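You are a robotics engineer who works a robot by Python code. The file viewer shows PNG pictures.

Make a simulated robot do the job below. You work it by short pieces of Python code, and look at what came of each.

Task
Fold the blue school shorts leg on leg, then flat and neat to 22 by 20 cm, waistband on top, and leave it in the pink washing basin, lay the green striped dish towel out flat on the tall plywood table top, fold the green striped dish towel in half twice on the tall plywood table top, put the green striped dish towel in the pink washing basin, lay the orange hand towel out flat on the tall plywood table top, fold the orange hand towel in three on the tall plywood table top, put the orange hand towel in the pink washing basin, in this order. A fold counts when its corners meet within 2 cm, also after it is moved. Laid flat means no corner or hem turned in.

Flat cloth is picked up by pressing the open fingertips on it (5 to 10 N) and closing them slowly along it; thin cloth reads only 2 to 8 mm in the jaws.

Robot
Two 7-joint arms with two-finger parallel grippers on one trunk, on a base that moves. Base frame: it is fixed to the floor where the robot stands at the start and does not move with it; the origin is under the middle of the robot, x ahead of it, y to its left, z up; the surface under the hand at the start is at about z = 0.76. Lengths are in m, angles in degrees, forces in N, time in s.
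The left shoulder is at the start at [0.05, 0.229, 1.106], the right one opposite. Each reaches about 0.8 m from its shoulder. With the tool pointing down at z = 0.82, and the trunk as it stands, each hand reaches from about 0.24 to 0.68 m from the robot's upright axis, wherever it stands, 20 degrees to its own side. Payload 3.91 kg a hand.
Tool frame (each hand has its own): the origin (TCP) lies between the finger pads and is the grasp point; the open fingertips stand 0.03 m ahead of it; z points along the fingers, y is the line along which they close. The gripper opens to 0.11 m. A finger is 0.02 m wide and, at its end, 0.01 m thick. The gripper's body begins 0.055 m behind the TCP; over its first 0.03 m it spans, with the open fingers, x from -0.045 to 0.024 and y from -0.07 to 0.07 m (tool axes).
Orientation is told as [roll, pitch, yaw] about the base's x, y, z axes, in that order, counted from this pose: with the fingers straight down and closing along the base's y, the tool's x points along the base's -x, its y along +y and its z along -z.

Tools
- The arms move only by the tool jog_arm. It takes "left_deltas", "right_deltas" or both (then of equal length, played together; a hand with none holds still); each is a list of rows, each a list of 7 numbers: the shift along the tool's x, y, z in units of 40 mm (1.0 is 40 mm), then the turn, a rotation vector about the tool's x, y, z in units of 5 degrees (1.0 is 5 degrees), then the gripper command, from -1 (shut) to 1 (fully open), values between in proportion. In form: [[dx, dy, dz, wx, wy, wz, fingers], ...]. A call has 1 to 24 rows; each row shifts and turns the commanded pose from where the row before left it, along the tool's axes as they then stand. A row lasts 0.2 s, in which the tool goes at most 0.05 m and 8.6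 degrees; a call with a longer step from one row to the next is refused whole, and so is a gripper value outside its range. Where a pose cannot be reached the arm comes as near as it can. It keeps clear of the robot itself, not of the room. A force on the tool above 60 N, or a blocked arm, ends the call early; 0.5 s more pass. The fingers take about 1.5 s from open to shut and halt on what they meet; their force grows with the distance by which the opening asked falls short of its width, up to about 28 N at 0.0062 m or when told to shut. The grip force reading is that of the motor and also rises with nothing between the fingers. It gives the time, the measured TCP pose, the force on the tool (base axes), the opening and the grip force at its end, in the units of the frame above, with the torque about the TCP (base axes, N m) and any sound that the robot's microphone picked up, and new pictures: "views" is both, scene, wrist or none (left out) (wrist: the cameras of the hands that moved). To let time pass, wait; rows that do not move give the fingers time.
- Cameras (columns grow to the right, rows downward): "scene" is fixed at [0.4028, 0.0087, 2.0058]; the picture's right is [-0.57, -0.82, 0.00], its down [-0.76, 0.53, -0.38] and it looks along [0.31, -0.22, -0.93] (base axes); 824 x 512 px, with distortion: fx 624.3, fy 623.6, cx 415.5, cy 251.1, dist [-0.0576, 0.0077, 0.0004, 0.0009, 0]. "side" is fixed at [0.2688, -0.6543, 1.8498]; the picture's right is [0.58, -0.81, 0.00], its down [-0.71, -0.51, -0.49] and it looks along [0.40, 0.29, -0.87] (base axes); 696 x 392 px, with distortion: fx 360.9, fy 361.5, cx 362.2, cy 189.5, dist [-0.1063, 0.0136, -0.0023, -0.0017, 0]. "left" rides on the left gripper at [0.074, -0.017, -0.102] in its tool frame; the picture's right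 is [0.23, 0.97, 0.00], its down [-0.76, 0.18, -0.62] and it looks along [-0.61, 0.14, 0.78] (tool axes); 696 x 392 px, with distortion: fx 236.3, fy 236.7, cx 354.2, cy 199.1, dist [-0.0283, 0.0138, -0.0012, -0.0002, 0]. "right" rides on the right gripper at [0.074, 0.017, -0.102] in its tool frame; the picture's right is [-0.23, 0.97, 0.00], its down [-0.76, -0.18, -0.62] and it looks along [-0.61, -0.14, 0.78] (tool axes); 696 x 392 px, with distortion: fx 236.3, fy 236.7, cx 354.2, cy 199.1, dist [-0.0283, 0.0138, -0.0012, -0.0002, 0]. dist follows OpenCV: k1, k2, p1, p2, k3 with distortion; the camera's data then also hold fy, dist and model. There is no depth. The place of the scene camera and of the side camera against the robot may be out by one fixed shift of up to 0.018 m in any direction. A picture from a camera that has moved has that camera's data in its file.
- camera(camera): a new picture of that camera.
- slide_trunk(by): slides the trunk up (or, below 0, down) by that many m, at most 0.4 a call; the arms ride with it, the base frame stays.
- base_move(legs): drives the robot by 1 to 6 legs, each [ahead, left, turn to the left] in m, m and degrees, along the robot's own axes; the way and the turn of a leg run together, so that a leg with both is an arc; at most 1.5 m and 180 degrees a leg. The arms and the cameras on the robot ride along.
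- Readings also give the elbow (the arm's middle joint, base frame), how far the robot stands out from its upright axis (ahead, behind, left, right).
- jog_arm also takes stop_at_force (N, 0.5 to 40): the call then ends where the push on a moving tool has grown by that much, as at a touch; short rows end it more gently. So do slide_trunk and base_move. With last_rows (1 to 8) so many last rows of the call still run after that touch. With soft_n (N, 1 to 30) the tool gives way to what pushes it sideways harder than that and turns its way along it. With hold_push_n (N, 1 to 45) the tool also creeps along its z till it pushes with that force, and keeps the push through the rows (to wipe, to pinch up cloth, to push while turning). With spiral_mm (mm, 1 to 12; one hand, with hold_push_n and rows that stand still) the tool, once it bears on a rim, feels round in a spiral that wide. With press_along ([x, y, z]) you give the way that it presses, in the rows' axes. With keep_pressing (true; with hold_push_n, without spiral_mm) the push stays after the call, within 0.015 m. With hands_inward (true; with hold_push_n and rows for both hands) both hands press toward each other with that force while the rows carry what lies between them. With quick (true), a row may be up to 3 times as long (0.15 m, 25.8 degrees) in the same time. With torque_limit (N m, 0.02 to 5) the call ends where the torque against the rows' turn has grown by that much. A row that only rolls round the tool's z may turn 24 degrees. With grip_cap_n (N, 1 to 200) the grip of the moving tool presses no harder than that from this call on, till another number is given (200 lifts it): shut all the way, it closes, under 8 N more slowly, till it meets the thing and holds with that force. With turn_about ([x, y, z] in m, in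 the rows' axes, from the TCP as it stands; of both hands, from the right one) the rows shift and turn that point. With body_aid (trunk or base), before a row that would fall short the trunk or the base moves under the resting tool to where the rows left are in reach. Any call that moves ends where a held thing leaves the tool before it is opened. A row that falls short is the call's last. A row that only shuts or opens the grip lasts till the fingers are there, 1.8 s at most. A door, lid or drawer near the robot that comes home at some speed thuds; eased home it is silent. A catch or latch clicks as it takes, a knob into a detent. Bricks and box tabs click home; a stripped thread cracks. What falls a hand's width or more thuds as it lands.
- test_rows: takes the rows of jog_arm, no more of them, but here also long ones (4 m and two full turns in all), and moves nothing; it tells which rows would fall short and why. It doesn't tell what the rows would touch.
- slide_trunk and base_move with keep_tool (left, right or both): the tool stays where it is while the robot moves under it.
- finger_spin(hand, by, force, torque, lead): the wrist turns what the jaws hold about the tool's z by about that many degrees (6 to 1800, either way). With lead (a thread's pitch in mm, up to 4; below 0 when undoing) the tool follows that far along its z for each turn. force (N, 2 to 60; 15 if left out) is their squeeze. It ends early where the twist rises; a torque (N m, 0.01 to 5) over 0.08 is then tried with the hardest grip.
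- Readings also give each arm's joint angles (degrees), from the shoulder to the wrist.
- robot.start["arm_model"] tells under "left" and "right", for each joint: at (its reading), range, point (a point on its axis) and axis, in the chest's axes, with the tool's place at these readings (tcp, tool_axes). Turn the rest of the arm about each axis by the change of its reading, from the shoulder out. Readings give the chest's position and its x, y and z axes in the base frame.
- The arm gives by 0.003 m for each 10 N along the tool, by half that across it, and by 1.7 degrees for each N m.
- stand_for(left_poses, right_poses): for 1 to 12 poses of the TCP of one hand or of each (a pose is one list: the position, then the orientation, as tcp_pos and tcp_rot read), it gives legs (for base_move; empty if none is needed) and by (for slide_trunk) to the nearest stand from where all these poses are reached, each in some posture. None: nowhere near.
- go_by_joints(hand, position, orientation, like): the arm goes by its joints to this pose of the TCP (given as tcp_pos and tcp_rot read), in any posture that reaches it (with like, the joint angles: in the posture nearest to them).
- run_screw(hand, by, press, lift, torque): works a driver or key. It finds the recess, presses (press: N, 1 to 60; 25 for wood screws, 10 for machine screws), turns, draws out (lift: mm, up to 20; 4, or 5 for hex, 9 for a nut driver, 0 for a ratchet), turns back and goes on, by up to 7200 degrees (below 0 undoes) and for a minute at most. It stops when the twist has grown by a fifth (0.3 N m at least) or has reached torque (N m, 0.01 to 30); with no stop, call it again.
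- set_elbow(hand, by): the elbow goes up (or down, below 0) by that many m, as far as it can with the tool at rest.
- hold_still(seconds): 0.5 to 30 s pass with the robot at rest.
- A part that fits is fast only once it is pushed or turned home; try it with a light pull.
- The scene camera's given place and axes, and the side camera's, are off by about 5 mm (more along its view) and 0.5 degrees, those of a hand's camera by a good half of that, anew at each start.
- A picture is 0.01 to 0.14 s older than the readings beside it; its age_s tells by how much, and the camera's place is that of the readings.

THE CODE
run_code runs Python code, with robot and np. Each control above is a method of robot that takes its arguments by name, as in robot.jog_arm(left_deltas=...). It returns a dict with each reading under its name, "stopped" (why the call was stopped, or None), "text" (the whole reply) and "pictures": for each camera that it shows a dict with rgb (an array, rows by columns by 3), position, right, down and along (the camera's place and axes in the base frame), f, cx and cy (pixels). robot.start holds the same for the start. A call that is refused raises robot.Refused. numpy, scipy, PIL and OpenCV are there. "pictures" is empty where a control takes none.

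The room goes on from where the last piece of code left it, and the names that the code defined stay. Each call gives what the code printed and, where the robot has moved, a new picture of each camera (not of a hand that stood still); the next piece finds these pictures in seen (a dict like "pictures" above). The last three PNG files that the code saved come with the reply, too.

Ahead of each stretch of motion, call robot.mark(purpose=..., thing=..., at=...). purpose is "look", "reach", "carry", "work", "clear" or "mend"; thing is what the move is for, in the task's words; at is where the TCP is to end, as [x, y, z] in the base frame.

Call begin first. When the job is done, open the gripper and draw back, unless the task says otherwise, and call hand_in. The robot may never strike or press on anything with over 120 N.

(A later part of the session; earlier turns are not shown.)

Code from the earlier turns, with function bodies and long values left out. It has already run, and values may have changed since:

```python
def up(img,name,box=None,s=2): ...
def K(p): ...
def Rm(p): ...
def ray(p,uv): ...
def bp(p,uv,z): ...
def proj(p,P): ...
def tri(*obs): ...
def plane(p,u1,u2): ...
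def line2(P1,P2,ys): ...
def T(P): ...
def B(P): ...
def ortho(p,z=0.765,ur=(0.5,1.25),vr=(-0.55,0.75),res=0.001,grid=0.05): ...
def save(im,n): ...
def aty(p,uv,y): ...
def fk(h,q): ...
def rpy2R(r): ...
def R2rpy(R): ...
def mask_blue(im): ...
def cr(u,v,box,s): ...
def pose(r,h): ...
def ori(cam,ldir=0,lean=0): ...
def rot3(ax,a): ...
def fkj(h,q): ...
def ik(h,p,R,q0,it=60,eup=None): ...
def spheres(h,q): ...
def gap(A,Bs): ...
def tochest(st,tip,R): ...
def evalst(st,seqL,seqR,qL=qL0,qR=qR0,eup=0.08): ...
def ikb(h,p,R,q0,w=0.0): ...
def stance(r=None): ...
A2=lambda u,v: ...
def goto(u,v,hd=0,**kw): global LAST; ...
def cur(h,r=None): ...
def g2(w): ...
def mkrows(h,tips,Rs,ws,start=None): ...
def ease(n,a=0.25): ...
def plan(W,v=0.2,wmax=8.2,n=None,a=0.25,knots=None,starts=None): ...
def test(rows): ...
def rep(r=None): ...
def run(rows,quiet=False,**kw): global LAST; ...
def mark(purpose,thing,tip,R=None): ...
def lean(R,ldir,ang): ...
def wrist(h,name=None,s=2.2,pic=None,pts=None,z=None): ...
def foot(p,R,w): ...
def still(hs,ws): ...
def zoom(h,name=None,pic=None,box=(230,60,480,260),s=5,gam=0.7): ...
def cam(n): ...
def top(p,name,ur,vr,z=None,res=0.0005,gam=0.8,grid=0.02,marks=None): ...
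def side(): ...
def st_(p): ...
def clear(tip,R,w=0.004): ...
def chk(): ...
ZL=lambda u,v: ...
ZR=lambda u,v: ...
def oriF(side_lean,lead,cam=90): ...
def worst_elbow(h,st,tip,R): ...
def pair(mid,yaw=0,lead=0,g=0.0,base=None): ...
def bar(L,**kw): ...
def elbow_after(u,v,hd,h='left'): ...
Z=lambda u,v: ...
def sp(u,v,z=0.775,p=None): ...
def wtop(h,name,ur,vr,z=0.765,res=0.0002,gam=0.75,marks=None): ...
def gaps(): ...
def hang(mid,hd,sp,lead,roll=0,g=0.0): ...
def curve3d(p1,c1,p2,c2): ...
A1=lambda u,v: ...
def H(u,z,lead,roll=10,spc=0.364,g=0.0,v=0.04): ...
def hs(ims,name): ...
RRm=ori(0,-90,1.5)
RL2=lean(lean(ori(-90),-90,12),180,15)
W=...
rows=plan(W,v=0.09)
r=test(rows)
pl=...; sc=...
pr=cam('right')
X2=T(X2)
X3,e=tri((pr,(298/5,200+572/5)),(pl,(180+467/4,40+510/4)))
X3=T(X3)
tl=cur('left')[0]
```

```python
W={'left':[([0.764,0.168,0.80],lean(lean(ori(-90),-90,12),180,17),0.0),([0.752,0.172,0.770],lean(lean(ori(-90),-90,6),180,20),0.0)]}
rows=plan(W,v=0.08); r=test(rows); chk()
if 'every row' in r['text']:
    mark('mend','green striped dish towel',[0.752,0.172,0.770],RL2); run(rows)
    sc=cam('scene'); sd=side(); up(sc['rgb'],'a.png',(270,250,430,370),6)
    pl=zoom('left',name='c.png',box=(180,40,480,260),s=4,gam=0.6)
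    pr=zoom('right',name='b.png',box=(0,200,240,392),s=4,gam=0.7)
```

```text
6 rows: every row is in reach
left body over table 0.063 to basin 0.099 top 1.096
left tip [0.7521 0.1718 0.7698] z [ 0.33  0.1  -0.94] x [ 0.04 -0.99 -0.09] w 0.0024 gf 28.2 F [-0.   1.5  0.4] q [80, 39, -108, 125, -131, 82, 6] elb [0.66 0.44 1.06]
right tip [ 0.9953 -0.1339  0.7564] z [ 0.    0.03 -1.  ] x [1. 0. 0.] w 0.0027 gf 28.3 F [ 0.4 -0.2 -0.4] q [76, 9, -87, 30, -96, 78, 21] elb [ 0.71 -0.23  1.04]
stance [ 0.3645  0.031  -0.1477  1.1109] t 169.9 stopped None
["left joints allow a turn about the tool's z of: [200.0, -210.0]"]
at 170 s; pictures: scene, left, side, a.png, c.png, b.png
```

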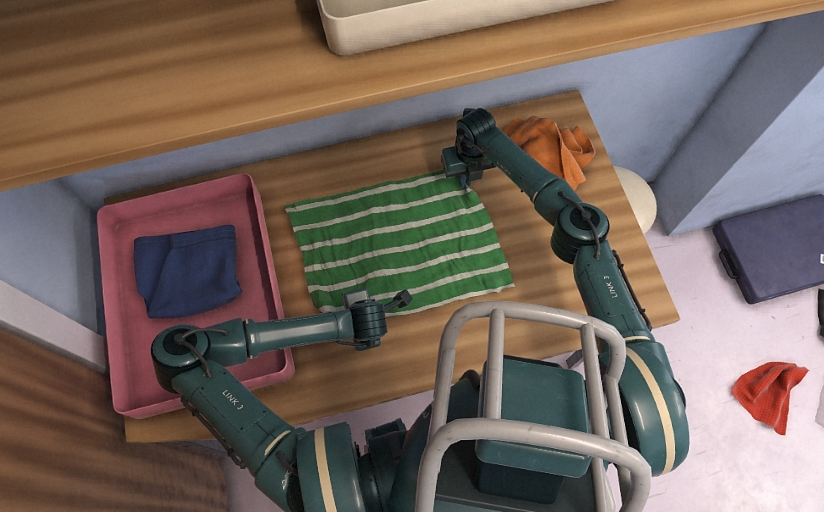

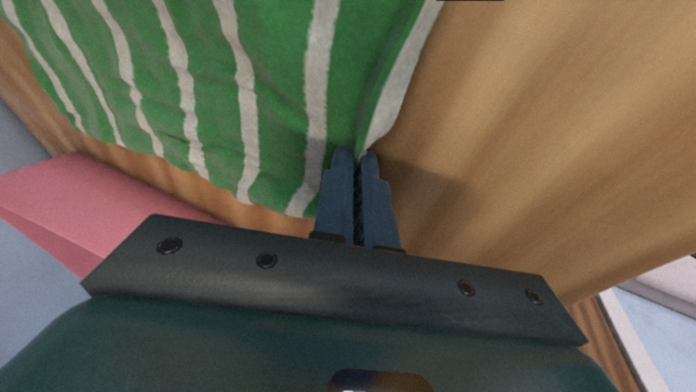

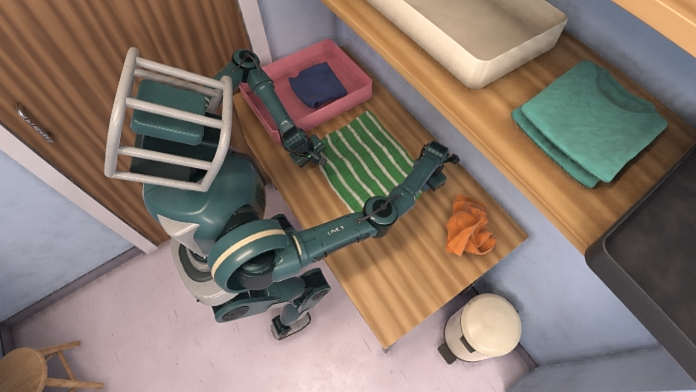

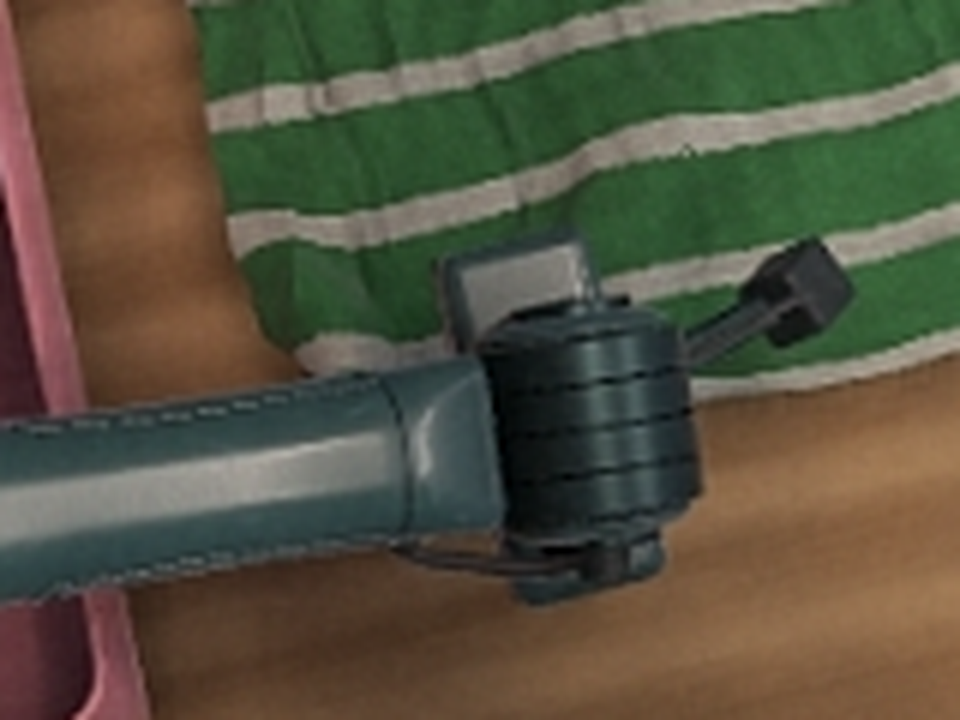

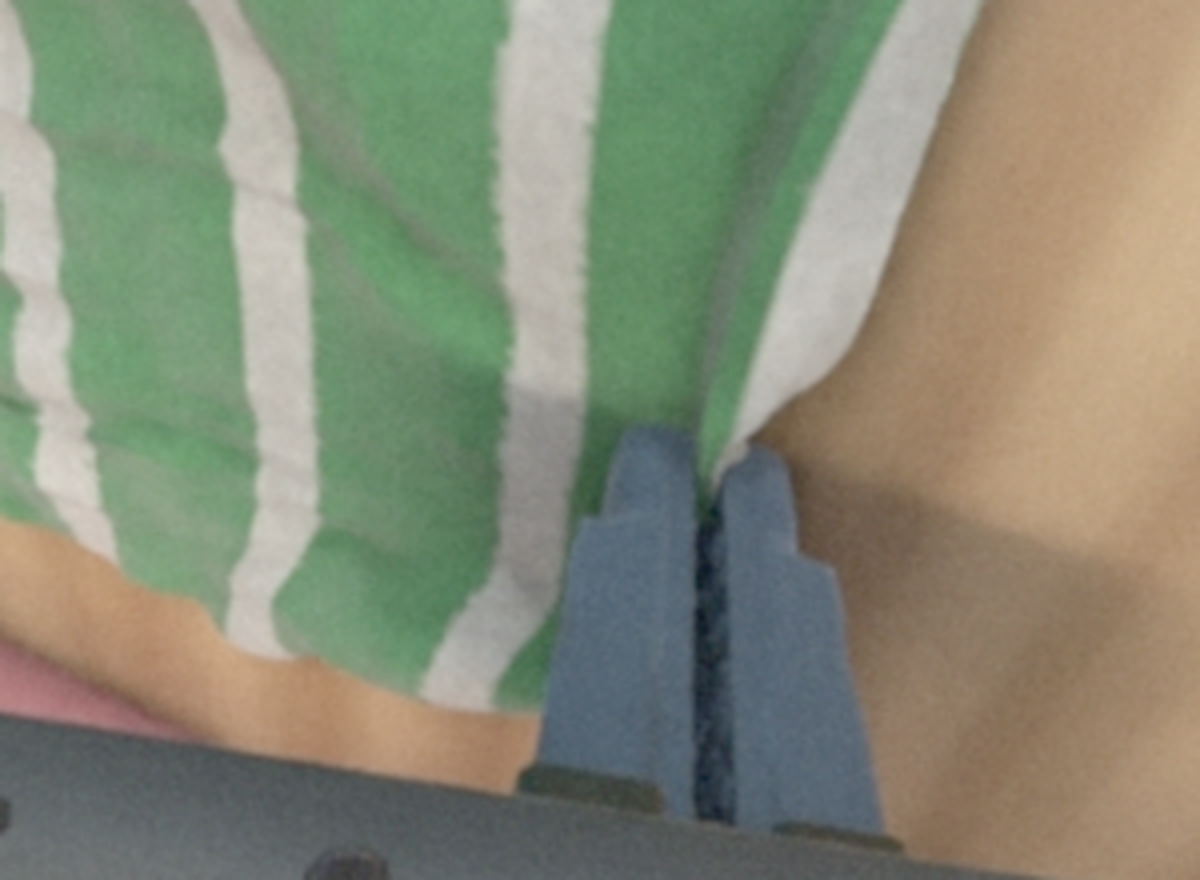

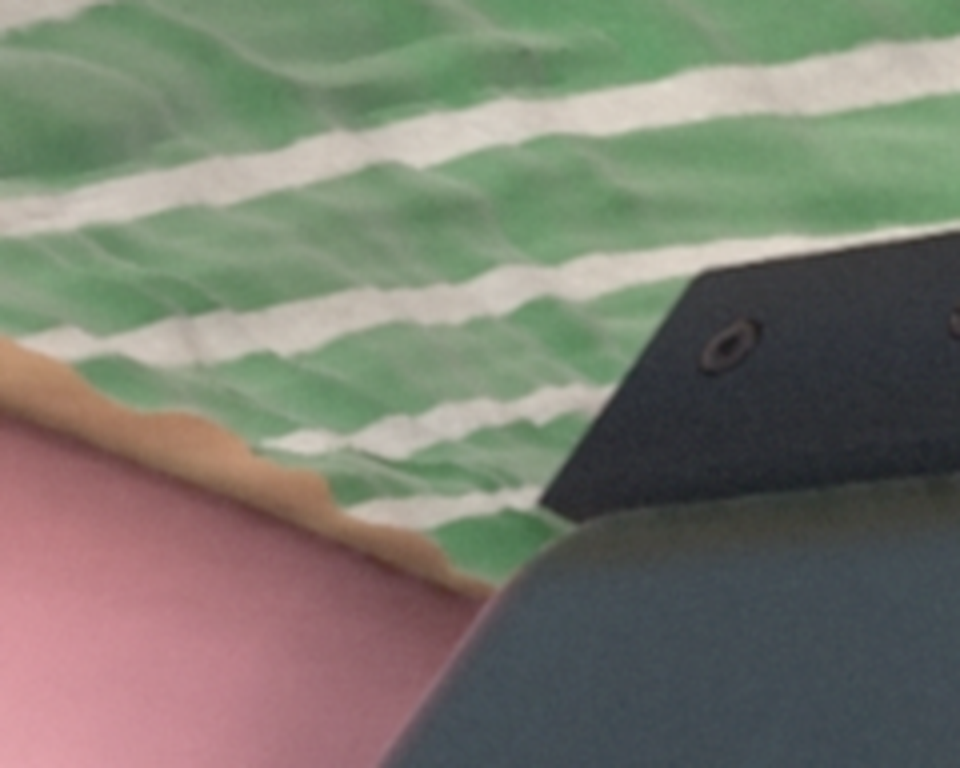

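```python
RL3=lean(lean(ori(-90),-90,18),180,38)
W={'left':[([0.758,0.174,0.81],lean(lean(ori(-90),-90,12),180,29),0.0),([0.768,0.176,0.86],RL3,0.0)],
   'right':[([0.988,-0.126,0.761],None,0.0),([0.977,-0.113,0.763],None,0.0)]}
rows=plan(W,v=0.09); r=test(rows); chk()
if 'every row' in r['text']:
    mark('mend','green striped dish towel',[0.768,0.176,0.86],RL3); run(rows)
    sc=cam('scene'); sd=side(); up(sc['rgb'],'a.png',(280,250,400,340),9); up(sd['rgb'],'b.png',(280,110,380,200),9)
    pl=zoom('left',name='c.png',box=(180,40,480,260),s=4,gam=0.6)
```

```text
6 rows: every row is in reach
left body over table 0.068 to basin 0.104 top 1.083
right body over table 0.081 to basin 0.358 top 1.024
left tip [0.7682 0.1758 0.86  ] z [ 0.59  0.31 -0.75] x [ 0.19 -0.95 -0.25] w 0.0024 gf 27.6 F [-0.1  2.2  0.7] q [92, 28, -112, 132, -133, 103, 23] elb [0.7  0.39 1.11]
right tip [ 0.9767 -0.1129  0.7636] z [ 0.    0.03 -1.  ] x [1. 0. 0.] w 0.0027 gf 28.4 F [ 0.4 -0.4 -0.3] q [76, 13, -88, 43, -97, 79, 30] elb [ 0.71 -0.25  1.04]
stance [ 0.3645  0.0309 -0.1477  1.111 ] t 171.5 stopped None
["left joints allow a turn about the tool's z of: [220.0, -160.0]", "right joints allow a turn about the tool's z of: [140.0, -200.0]"]
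at 172 s; pictures: scene, right, left, side, a.png, b.png, c.png
```

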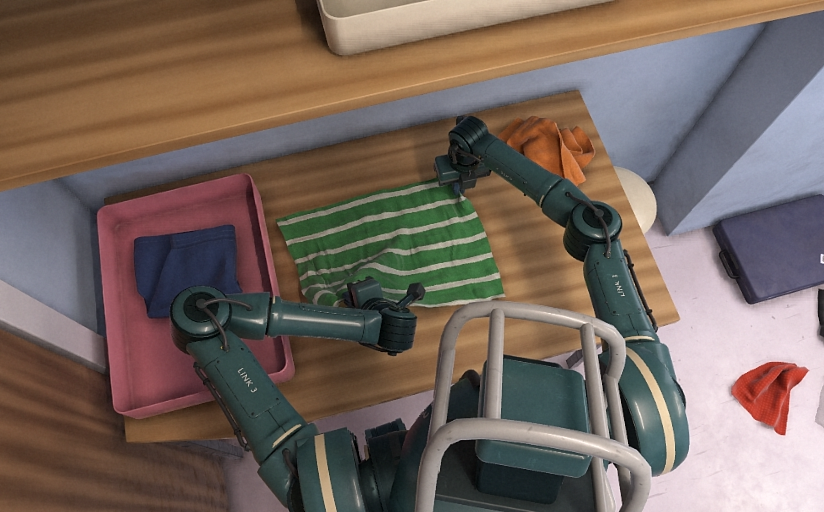

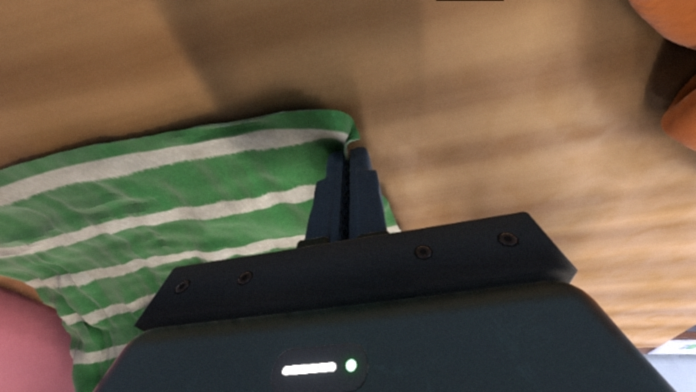

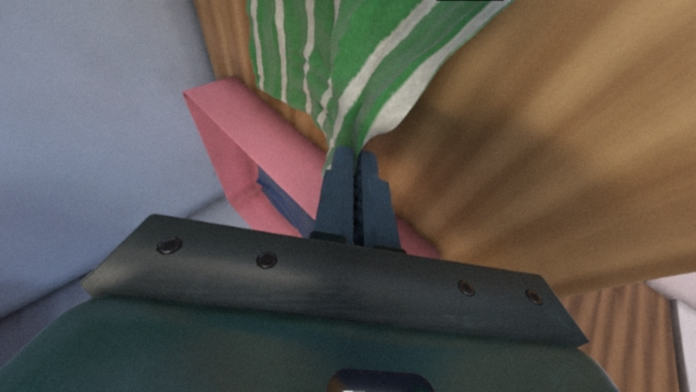

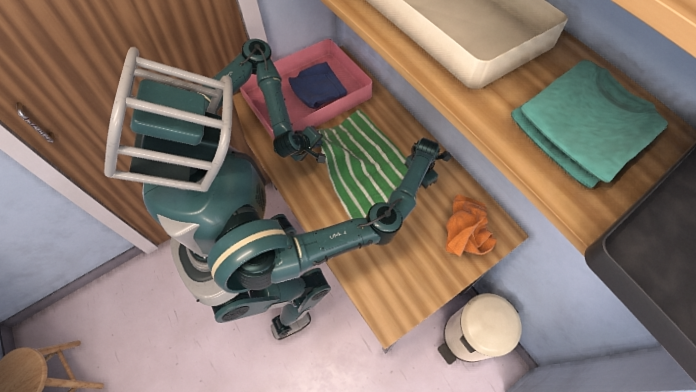

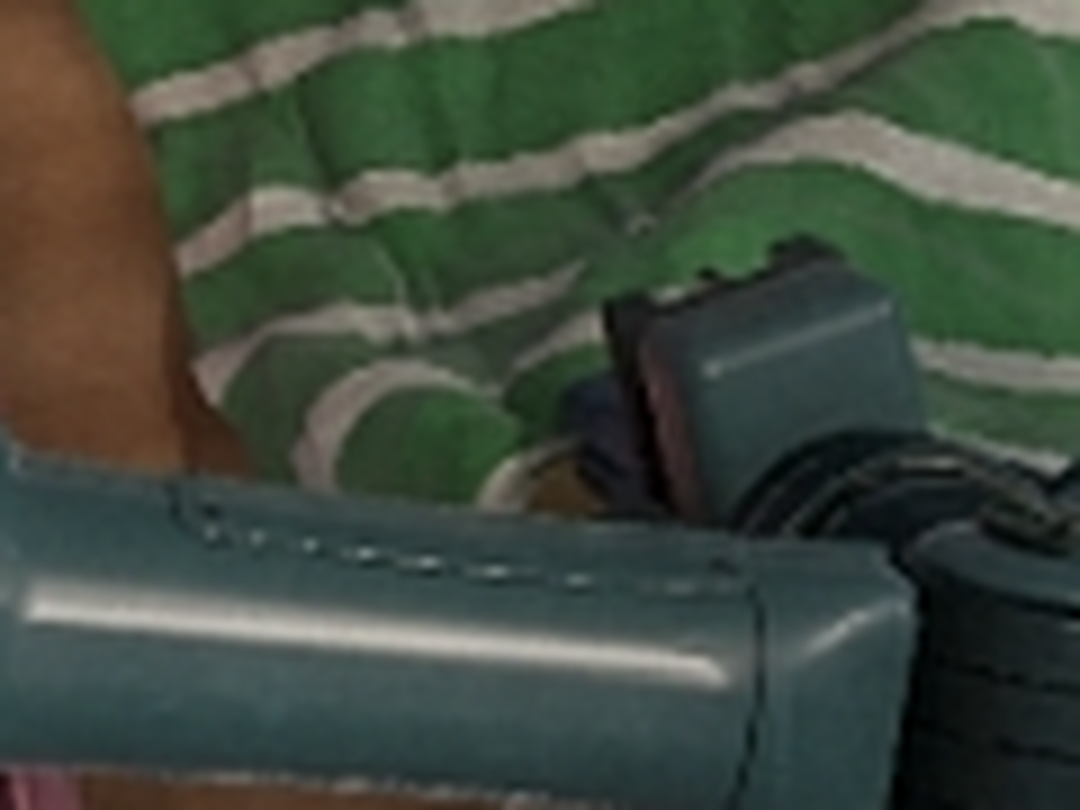

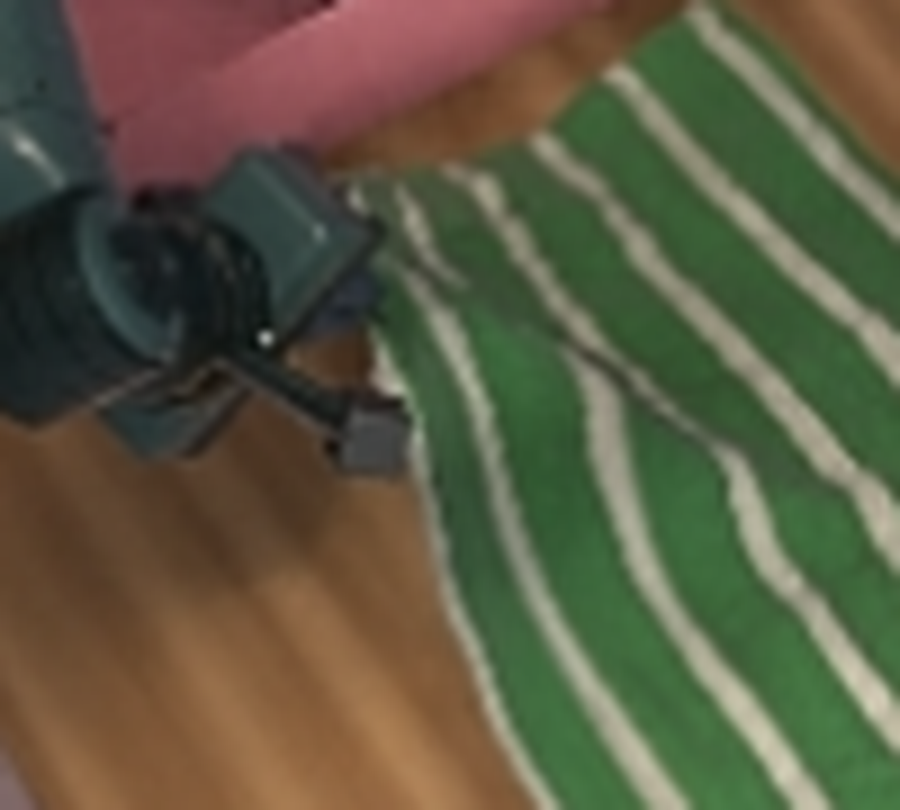

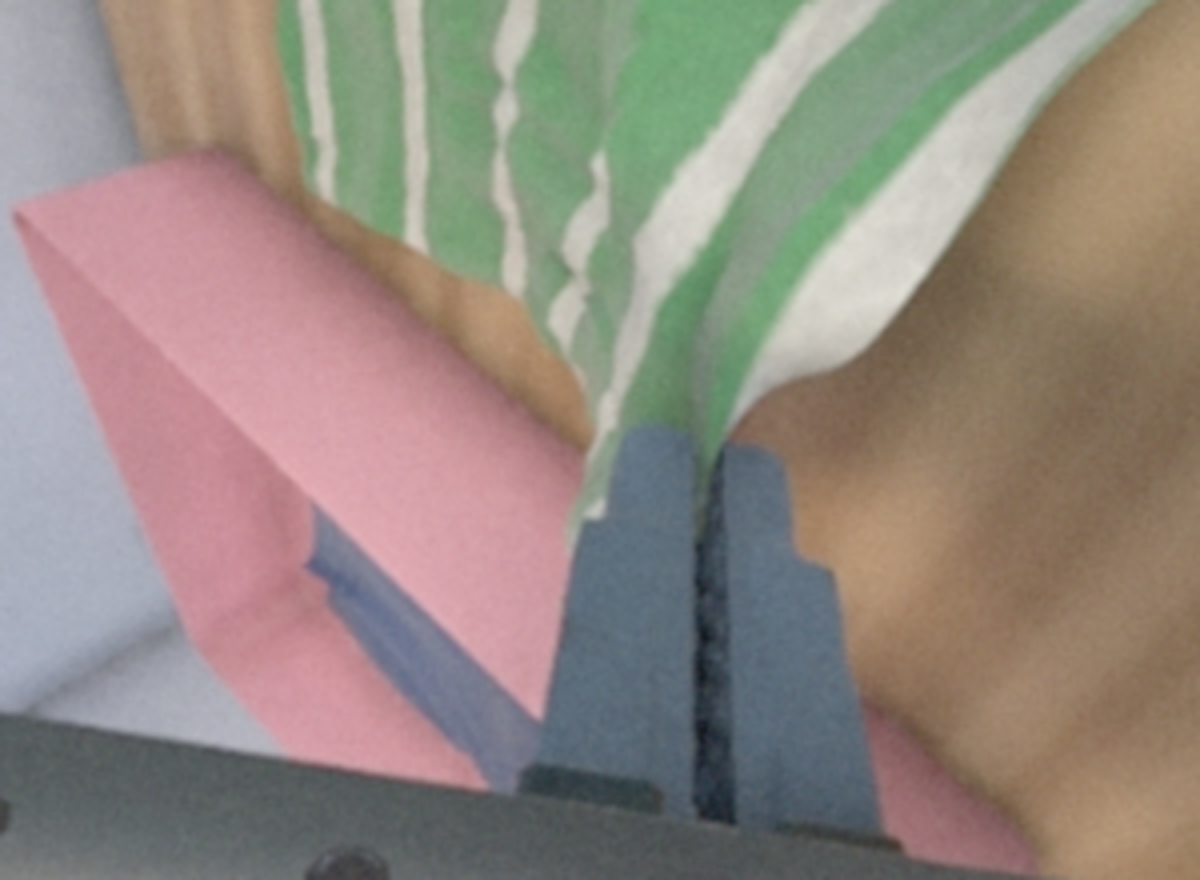

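```python
def RLx(roll,lead): return lean(lean(ori(-90),-90,roll),180,lead)
RR1=lean(RRm,180,3); RR2=lean(RRm,180,6); RR3=lean(RRm,180,8)
W={'left':[([0.767,0.172,0.832],RLx(20,32),0.0),([0.774,0.146,0.804],RLx(20,24),0.0),([0.781,0.119,0.779],RLx(14,16),0.0)],
   'right':[([0.985,-0.124,0.763],RR1,0.0),([1.002,-0.158,0.763],RR2,0.0),([1.014,-0.186,0.763],RR3,0.0)]}
rows=plan(W,v=0.08); r=test(rows); chk()
if 'every row' in r['text']:
    mark('mend','green striped dish towel',[0.781,0.119,0.779],RLx(14,16)); run(rows)
    sc=cam('scene'); sd=side(); up(sc['rgb'],'a.png',(290,250,410,340),9); up(sd['rgb'],'b.png',(280,110,380,200),9)
    pl=zoom('left',name='c.png',box=(180,40,480,260),s=4,gam=0.6)
```

```text
8 rows: every row is in reach
left body over table 0.073 to basin 0.128 top 1.077
right body over table 0.079 to basin 0.36 top 1.027
left tip [0.7806 0.1187 0.7794] z [ 0.27  0.24 -0.93] x [ 0.07 -0.97 -0.23] w 0.0024 gf 27.8 F [-0.2  1.6  0.3] q [86, 20, -110, 110, -117, 86, 7] elb [0.71 0.35 1.08]
right tip [ 1.0137 -0.1862  0.7625] z [ 0.14  0.02 -0.99] x [ 0.99 -0.    0.14] w 0.0027 gf 27.9 F [0.2 0.1 0.6] q [76, 19, -87, 41, -99, 71, 22] elb [ 0.7  -0.28  1.04]
stance [ 0.3645  0.0311 -0.1477  1.1127] t 173.6 stopped None
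["left joints allow a turn about the tool's z of: [180.0, -190.0]", "right joints allow a turn about the tool's z of: [150.0, -190.0]"]
at 174 s; pictures: scene, right, left, side, a.png, b.png, c.png
```

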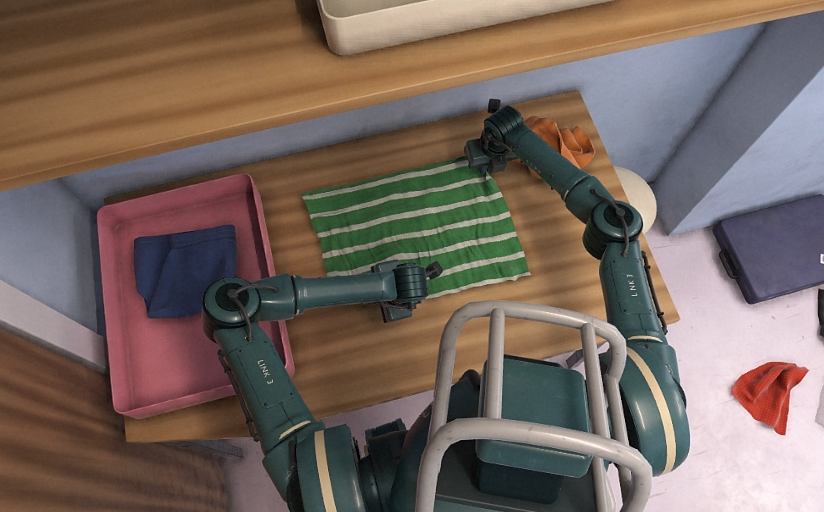

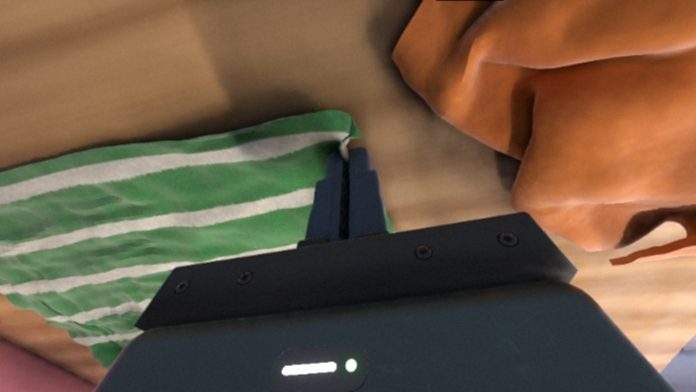

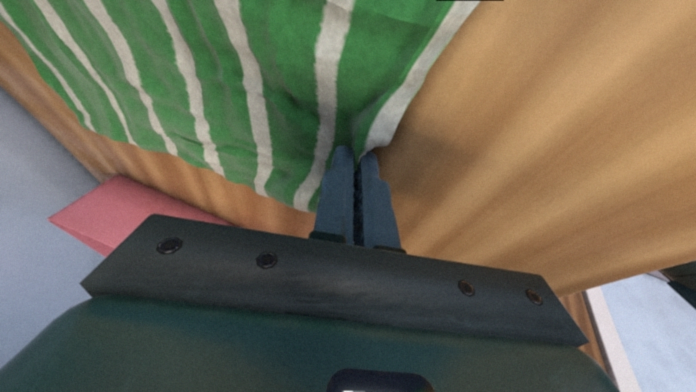

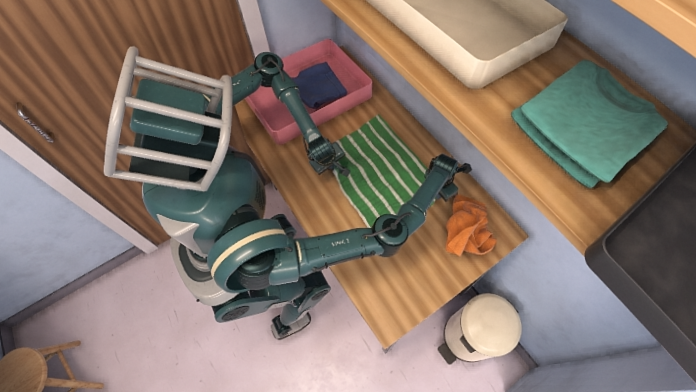

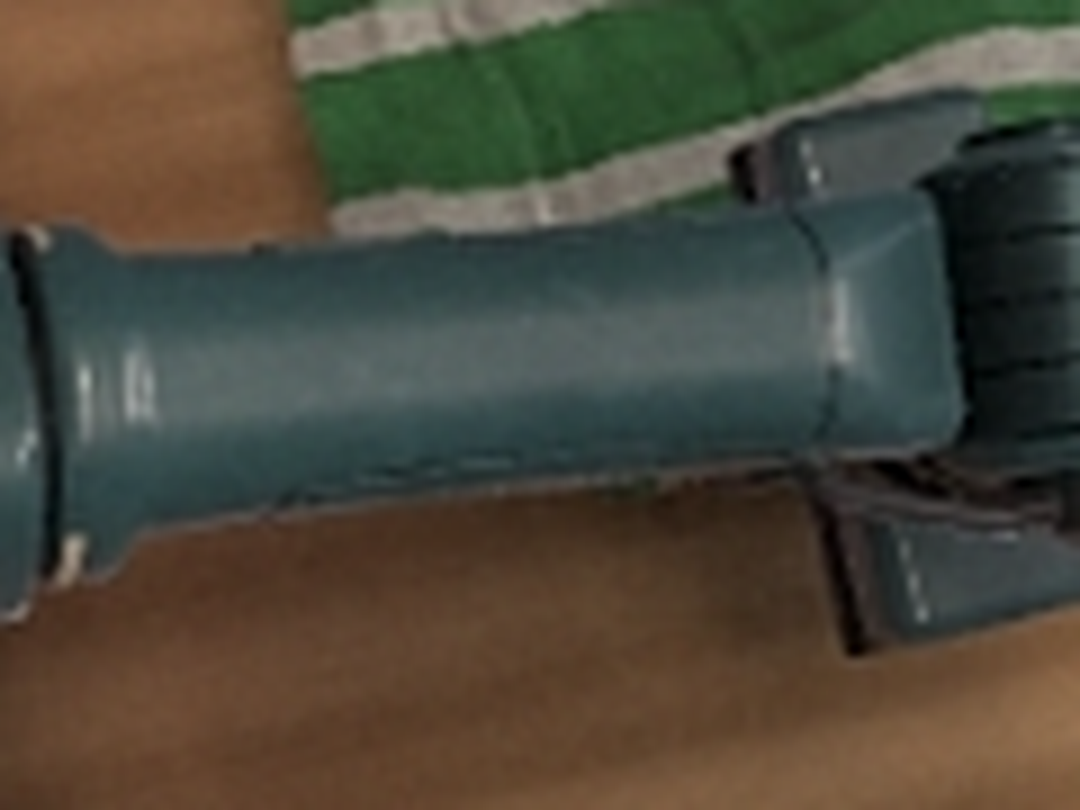

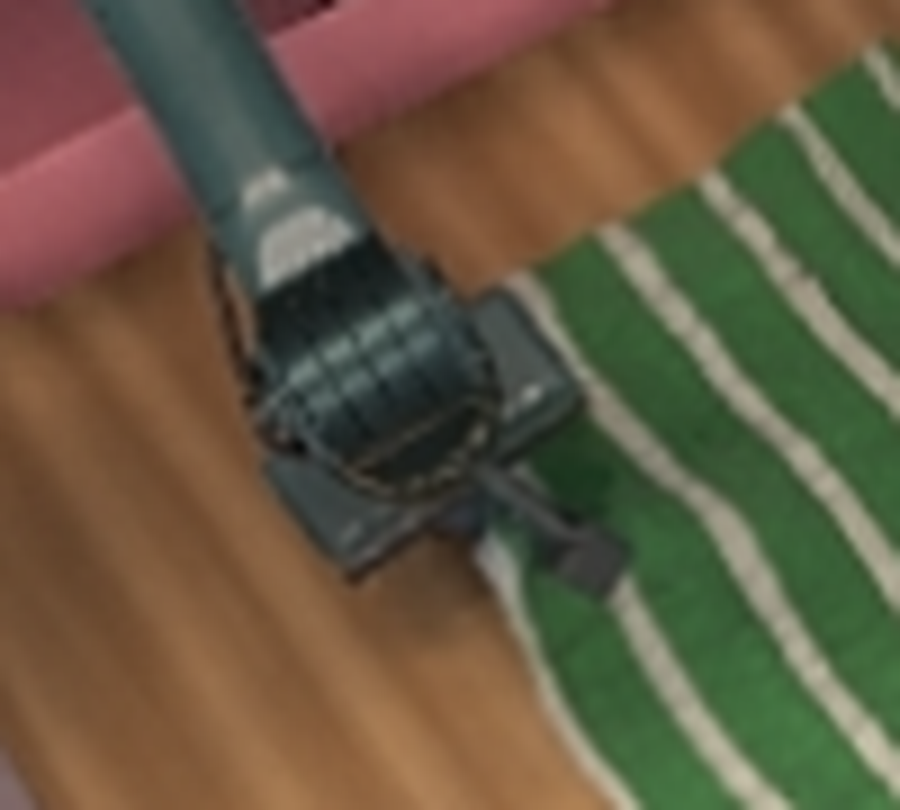

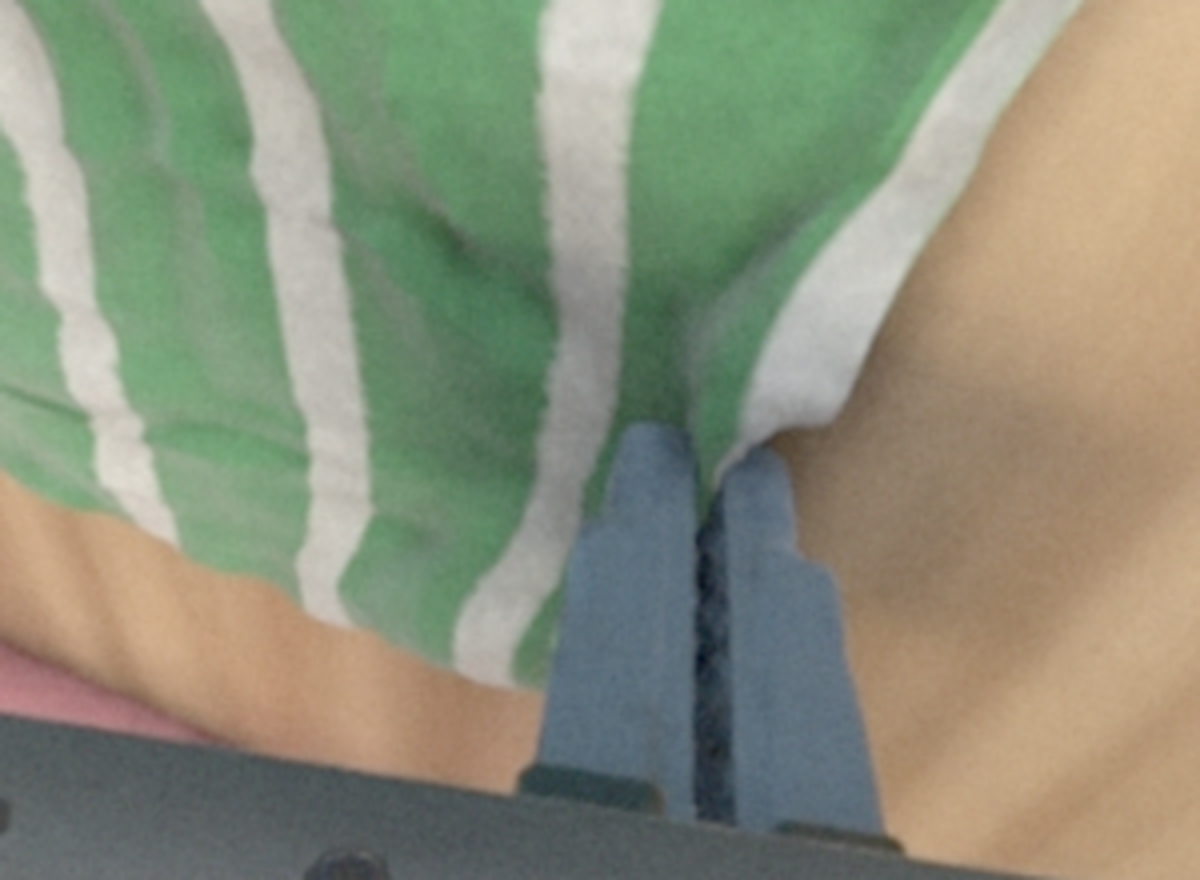

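```python
a=top(pl,None,(0.73,0.89),(0.08,0.24),z=0.765,res=0.00023,grid=0.01); b=top(sc,None,(0.73,0.89),(0.08,0.24),z=0.765,res=0.00023,grid=0.01)
hs([a,b],'a.png')
pr=zoom('right',name='b.png',box=(0,230,200,392),s=5,gam=0.7)
```

```text
at 174 s; pictures: a.png, b.png
```

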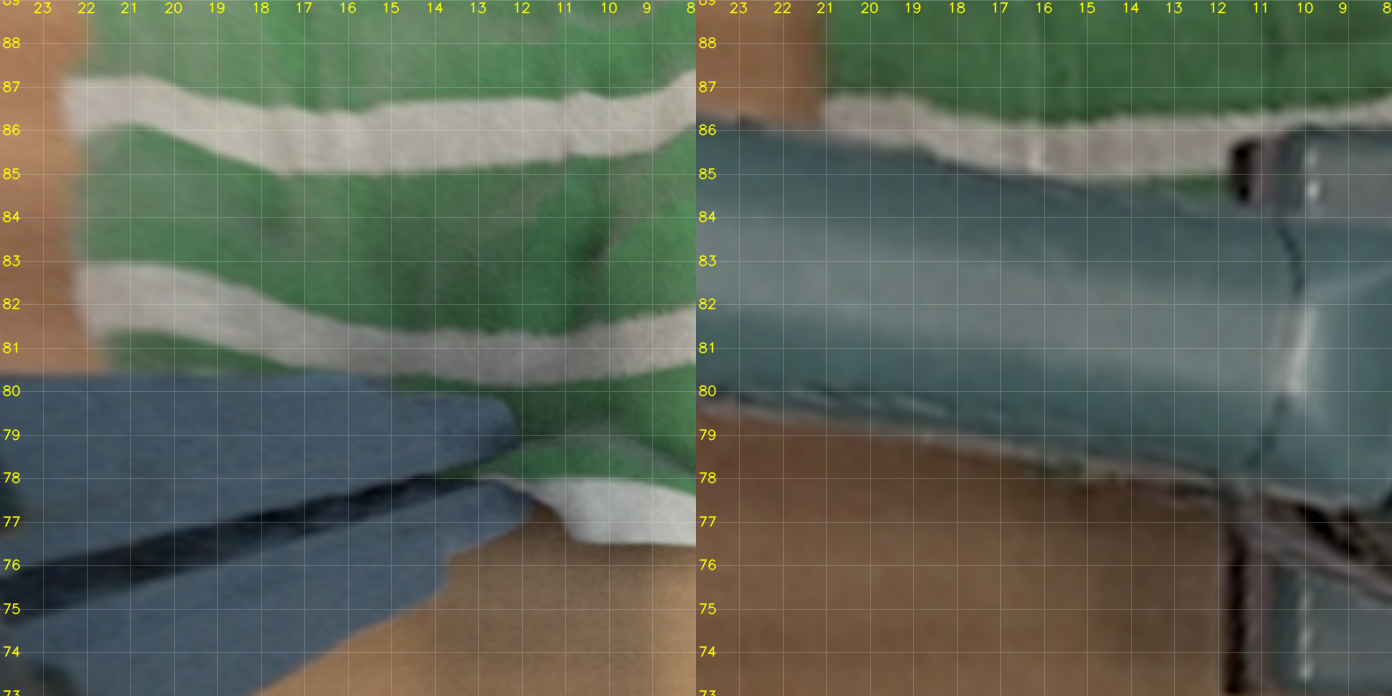

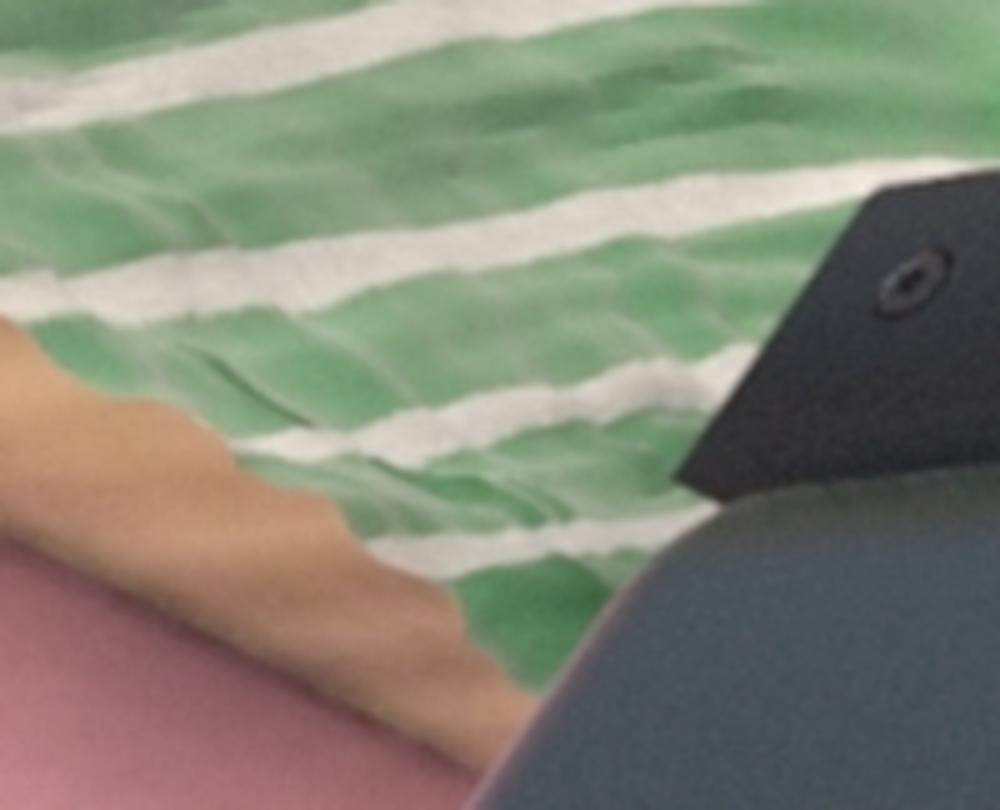

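```python
W={'left':[([0.777,0.120,0.779],RLx(10,20),0.022),([0.768,0.128,0.795],RLx(2,27),0.03),([0.735,0.165,0.795],RLx(-8,36),0.03)]}
rows=plan(W,n=10,knots=[0,0.3,0.55,1]); r=test(rows); chk()
if 'every row' in r['text']:
    mark('mend','green striped dish towel',[0.735,0.165,0.795],RLx(-8,36)); run(rows)
    sc=cam('scene'); sd=side(); pl=zoom('left',name='c.png',box=(200,30,440,210),s=5,gam=0.6)
    a=top(pl,None,(0.73,0.89),(0.08,0.24),z=0.765,res=0.00023,grid=0.01); b=top(sc,None,(0.73,0.89),(0.08,0.24),z=0.765,res=0.00023,grid=0.01)
    hs([a,b],'a.png'); up(sd['rgb'],'b.png',(290,120,380,200),9)
```

```text
10 rows: every row is in reach
left body over table 0.057 to basin 0.075 top 1.047
left tip [0.7344 0.1658 0.7946] z [ 0.58 -0.14 -0.8 ] x [-0.08 -0.99  0.11] w 0.0286 gf 0.1 F [-1.1  2.5  0.5] q [82, 48, -120, 140, -160, 73, 18] elb [0.63 0.48 1.07]
right tip [ 1.0135 -0.1859  0.7625] z [ 0.14  0.02 -0.99] x [ 0.99 -0.    0.14] w 0.0027 gf 27.2 F [0.1 0.  0.6] q [76, 19, -87, 41, -99, 71, 23] elb [ 0.7  -0.28  1.04]
stance [ 0.3645  0.031  -0.1477  1.1127] t 176.2 stopped None
["left joints allow a turn about the tool's z of: [210.0, -190.0]"]
at 176 s; pictures: scene, left, side, c.png, a.png, b.png
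```

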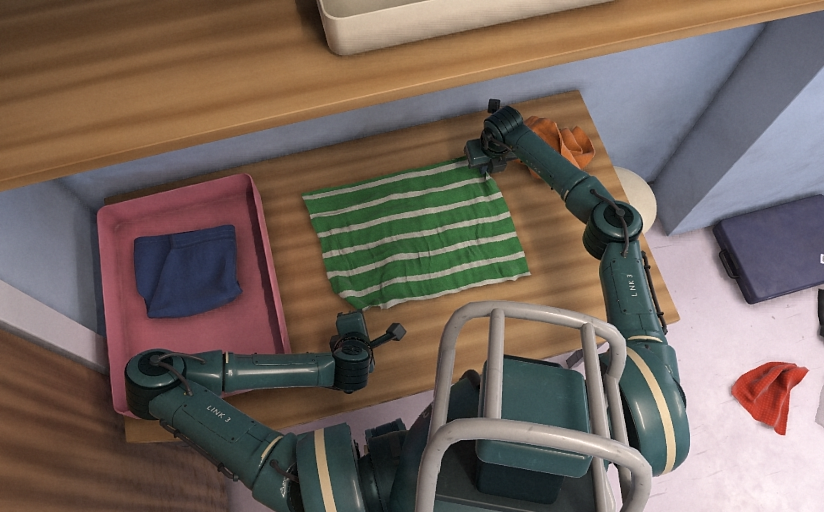

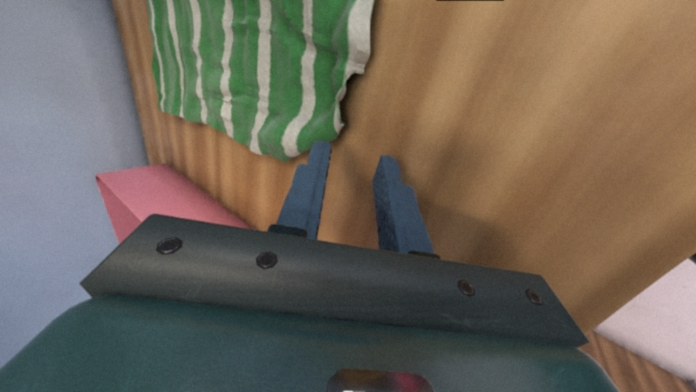

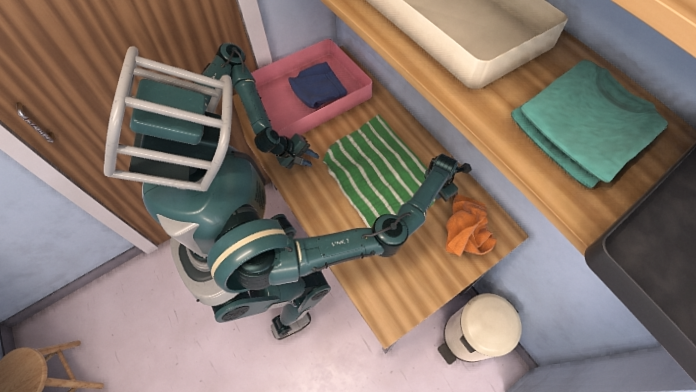

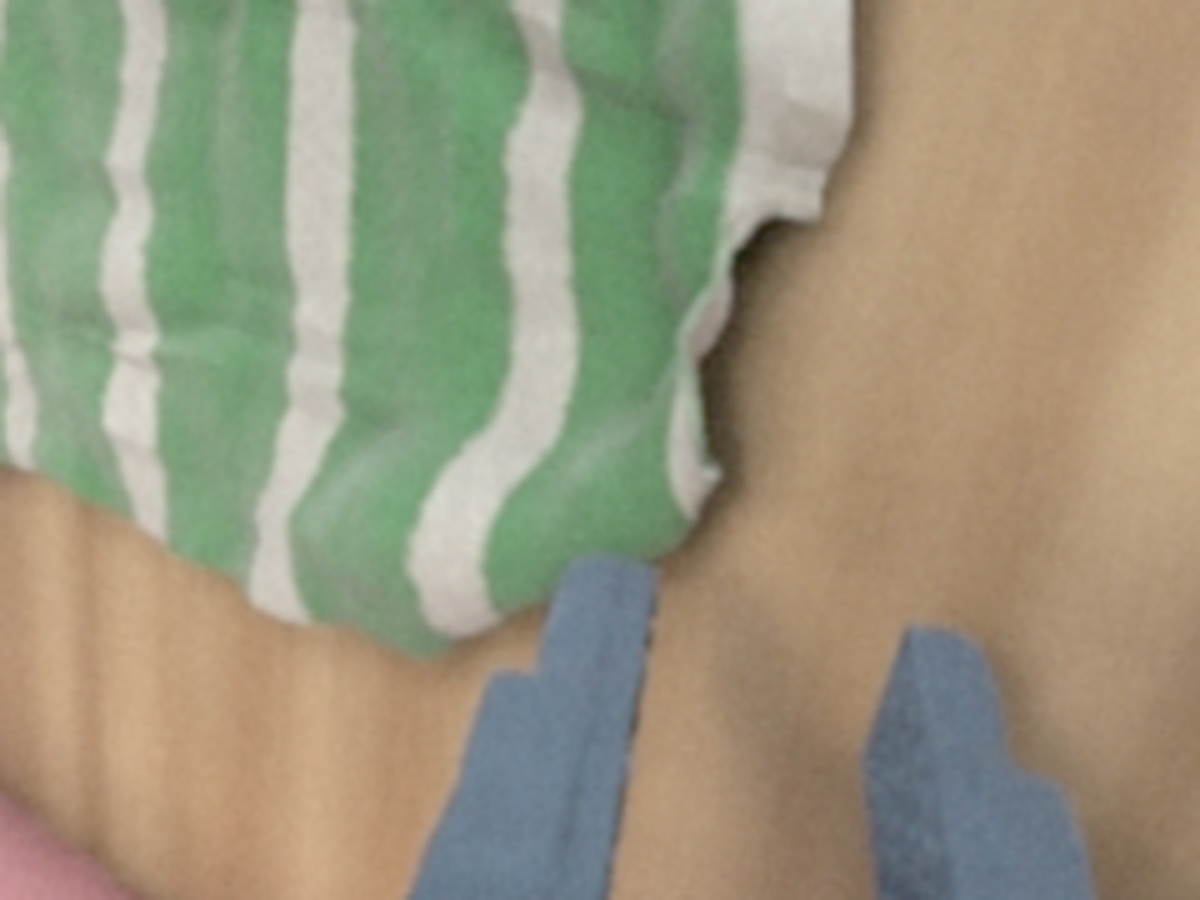

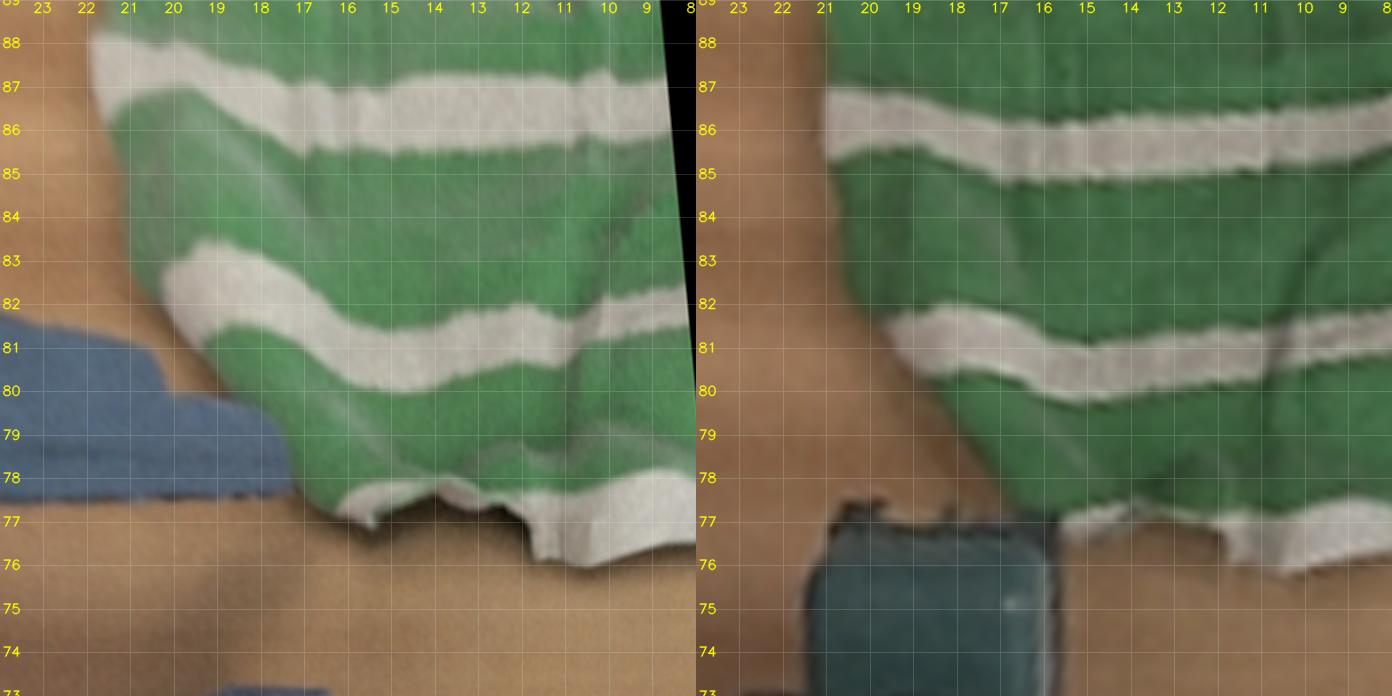

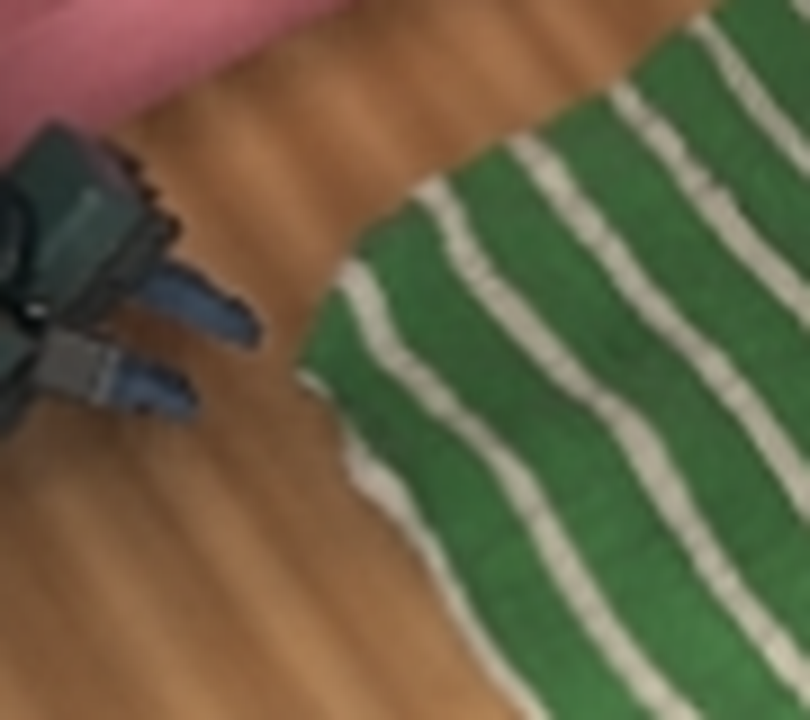

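```python
def o2px(p,u,v,z=0.765): return sp(u,v,z,p)
pts={'kink right end':((0.761,0.117),(0.760,0.117)),'arch 0.138':((0.776,0.138),(0.771,0.137)),'B tip':((0.769,0.154),(0.765,0.154)),'stripe2 ridge':((0.816,0.185),(0.805,0.18)),'stripe2 flat':((0.80,0.15),(0.798,0.15)),'stripe3 flat':((0.856,0.14),(0.849,0.14))}
for k,(a,b) in pts.items():
    X,e=tri((pl,o2px(pl,*a)),(sc,o2px(sc,*b))); print(k,T(X).round(4),e)
print(T(pl['position']))
zoom('left',name='c.png',pic=pl,box=(315,45,385,150),s=11,gam=0.5)
```

```text
kink right end [0.7593 0.1169 0.7678] [0.0001, 0.0001]
arch 0.138 [0.7678 0.1365 0.7761] [0.0005, 0.0005]
B tip [0.7638 0.153  0.7715] [0.0011, 0.0011]
stripe2 ridge [0.8007 0.1786 0.78  ] [0.0011, 0.0011]
stripe2 flat [0.7974 0.1496 0.7678] [0.0004, 0.0004]
stripe3 flat [0.8464 0.1393 0.7726] [0.0007, 0.0007]
[0.6663 0.1112 0.9199]
at 176 s; pictures: c.png
```

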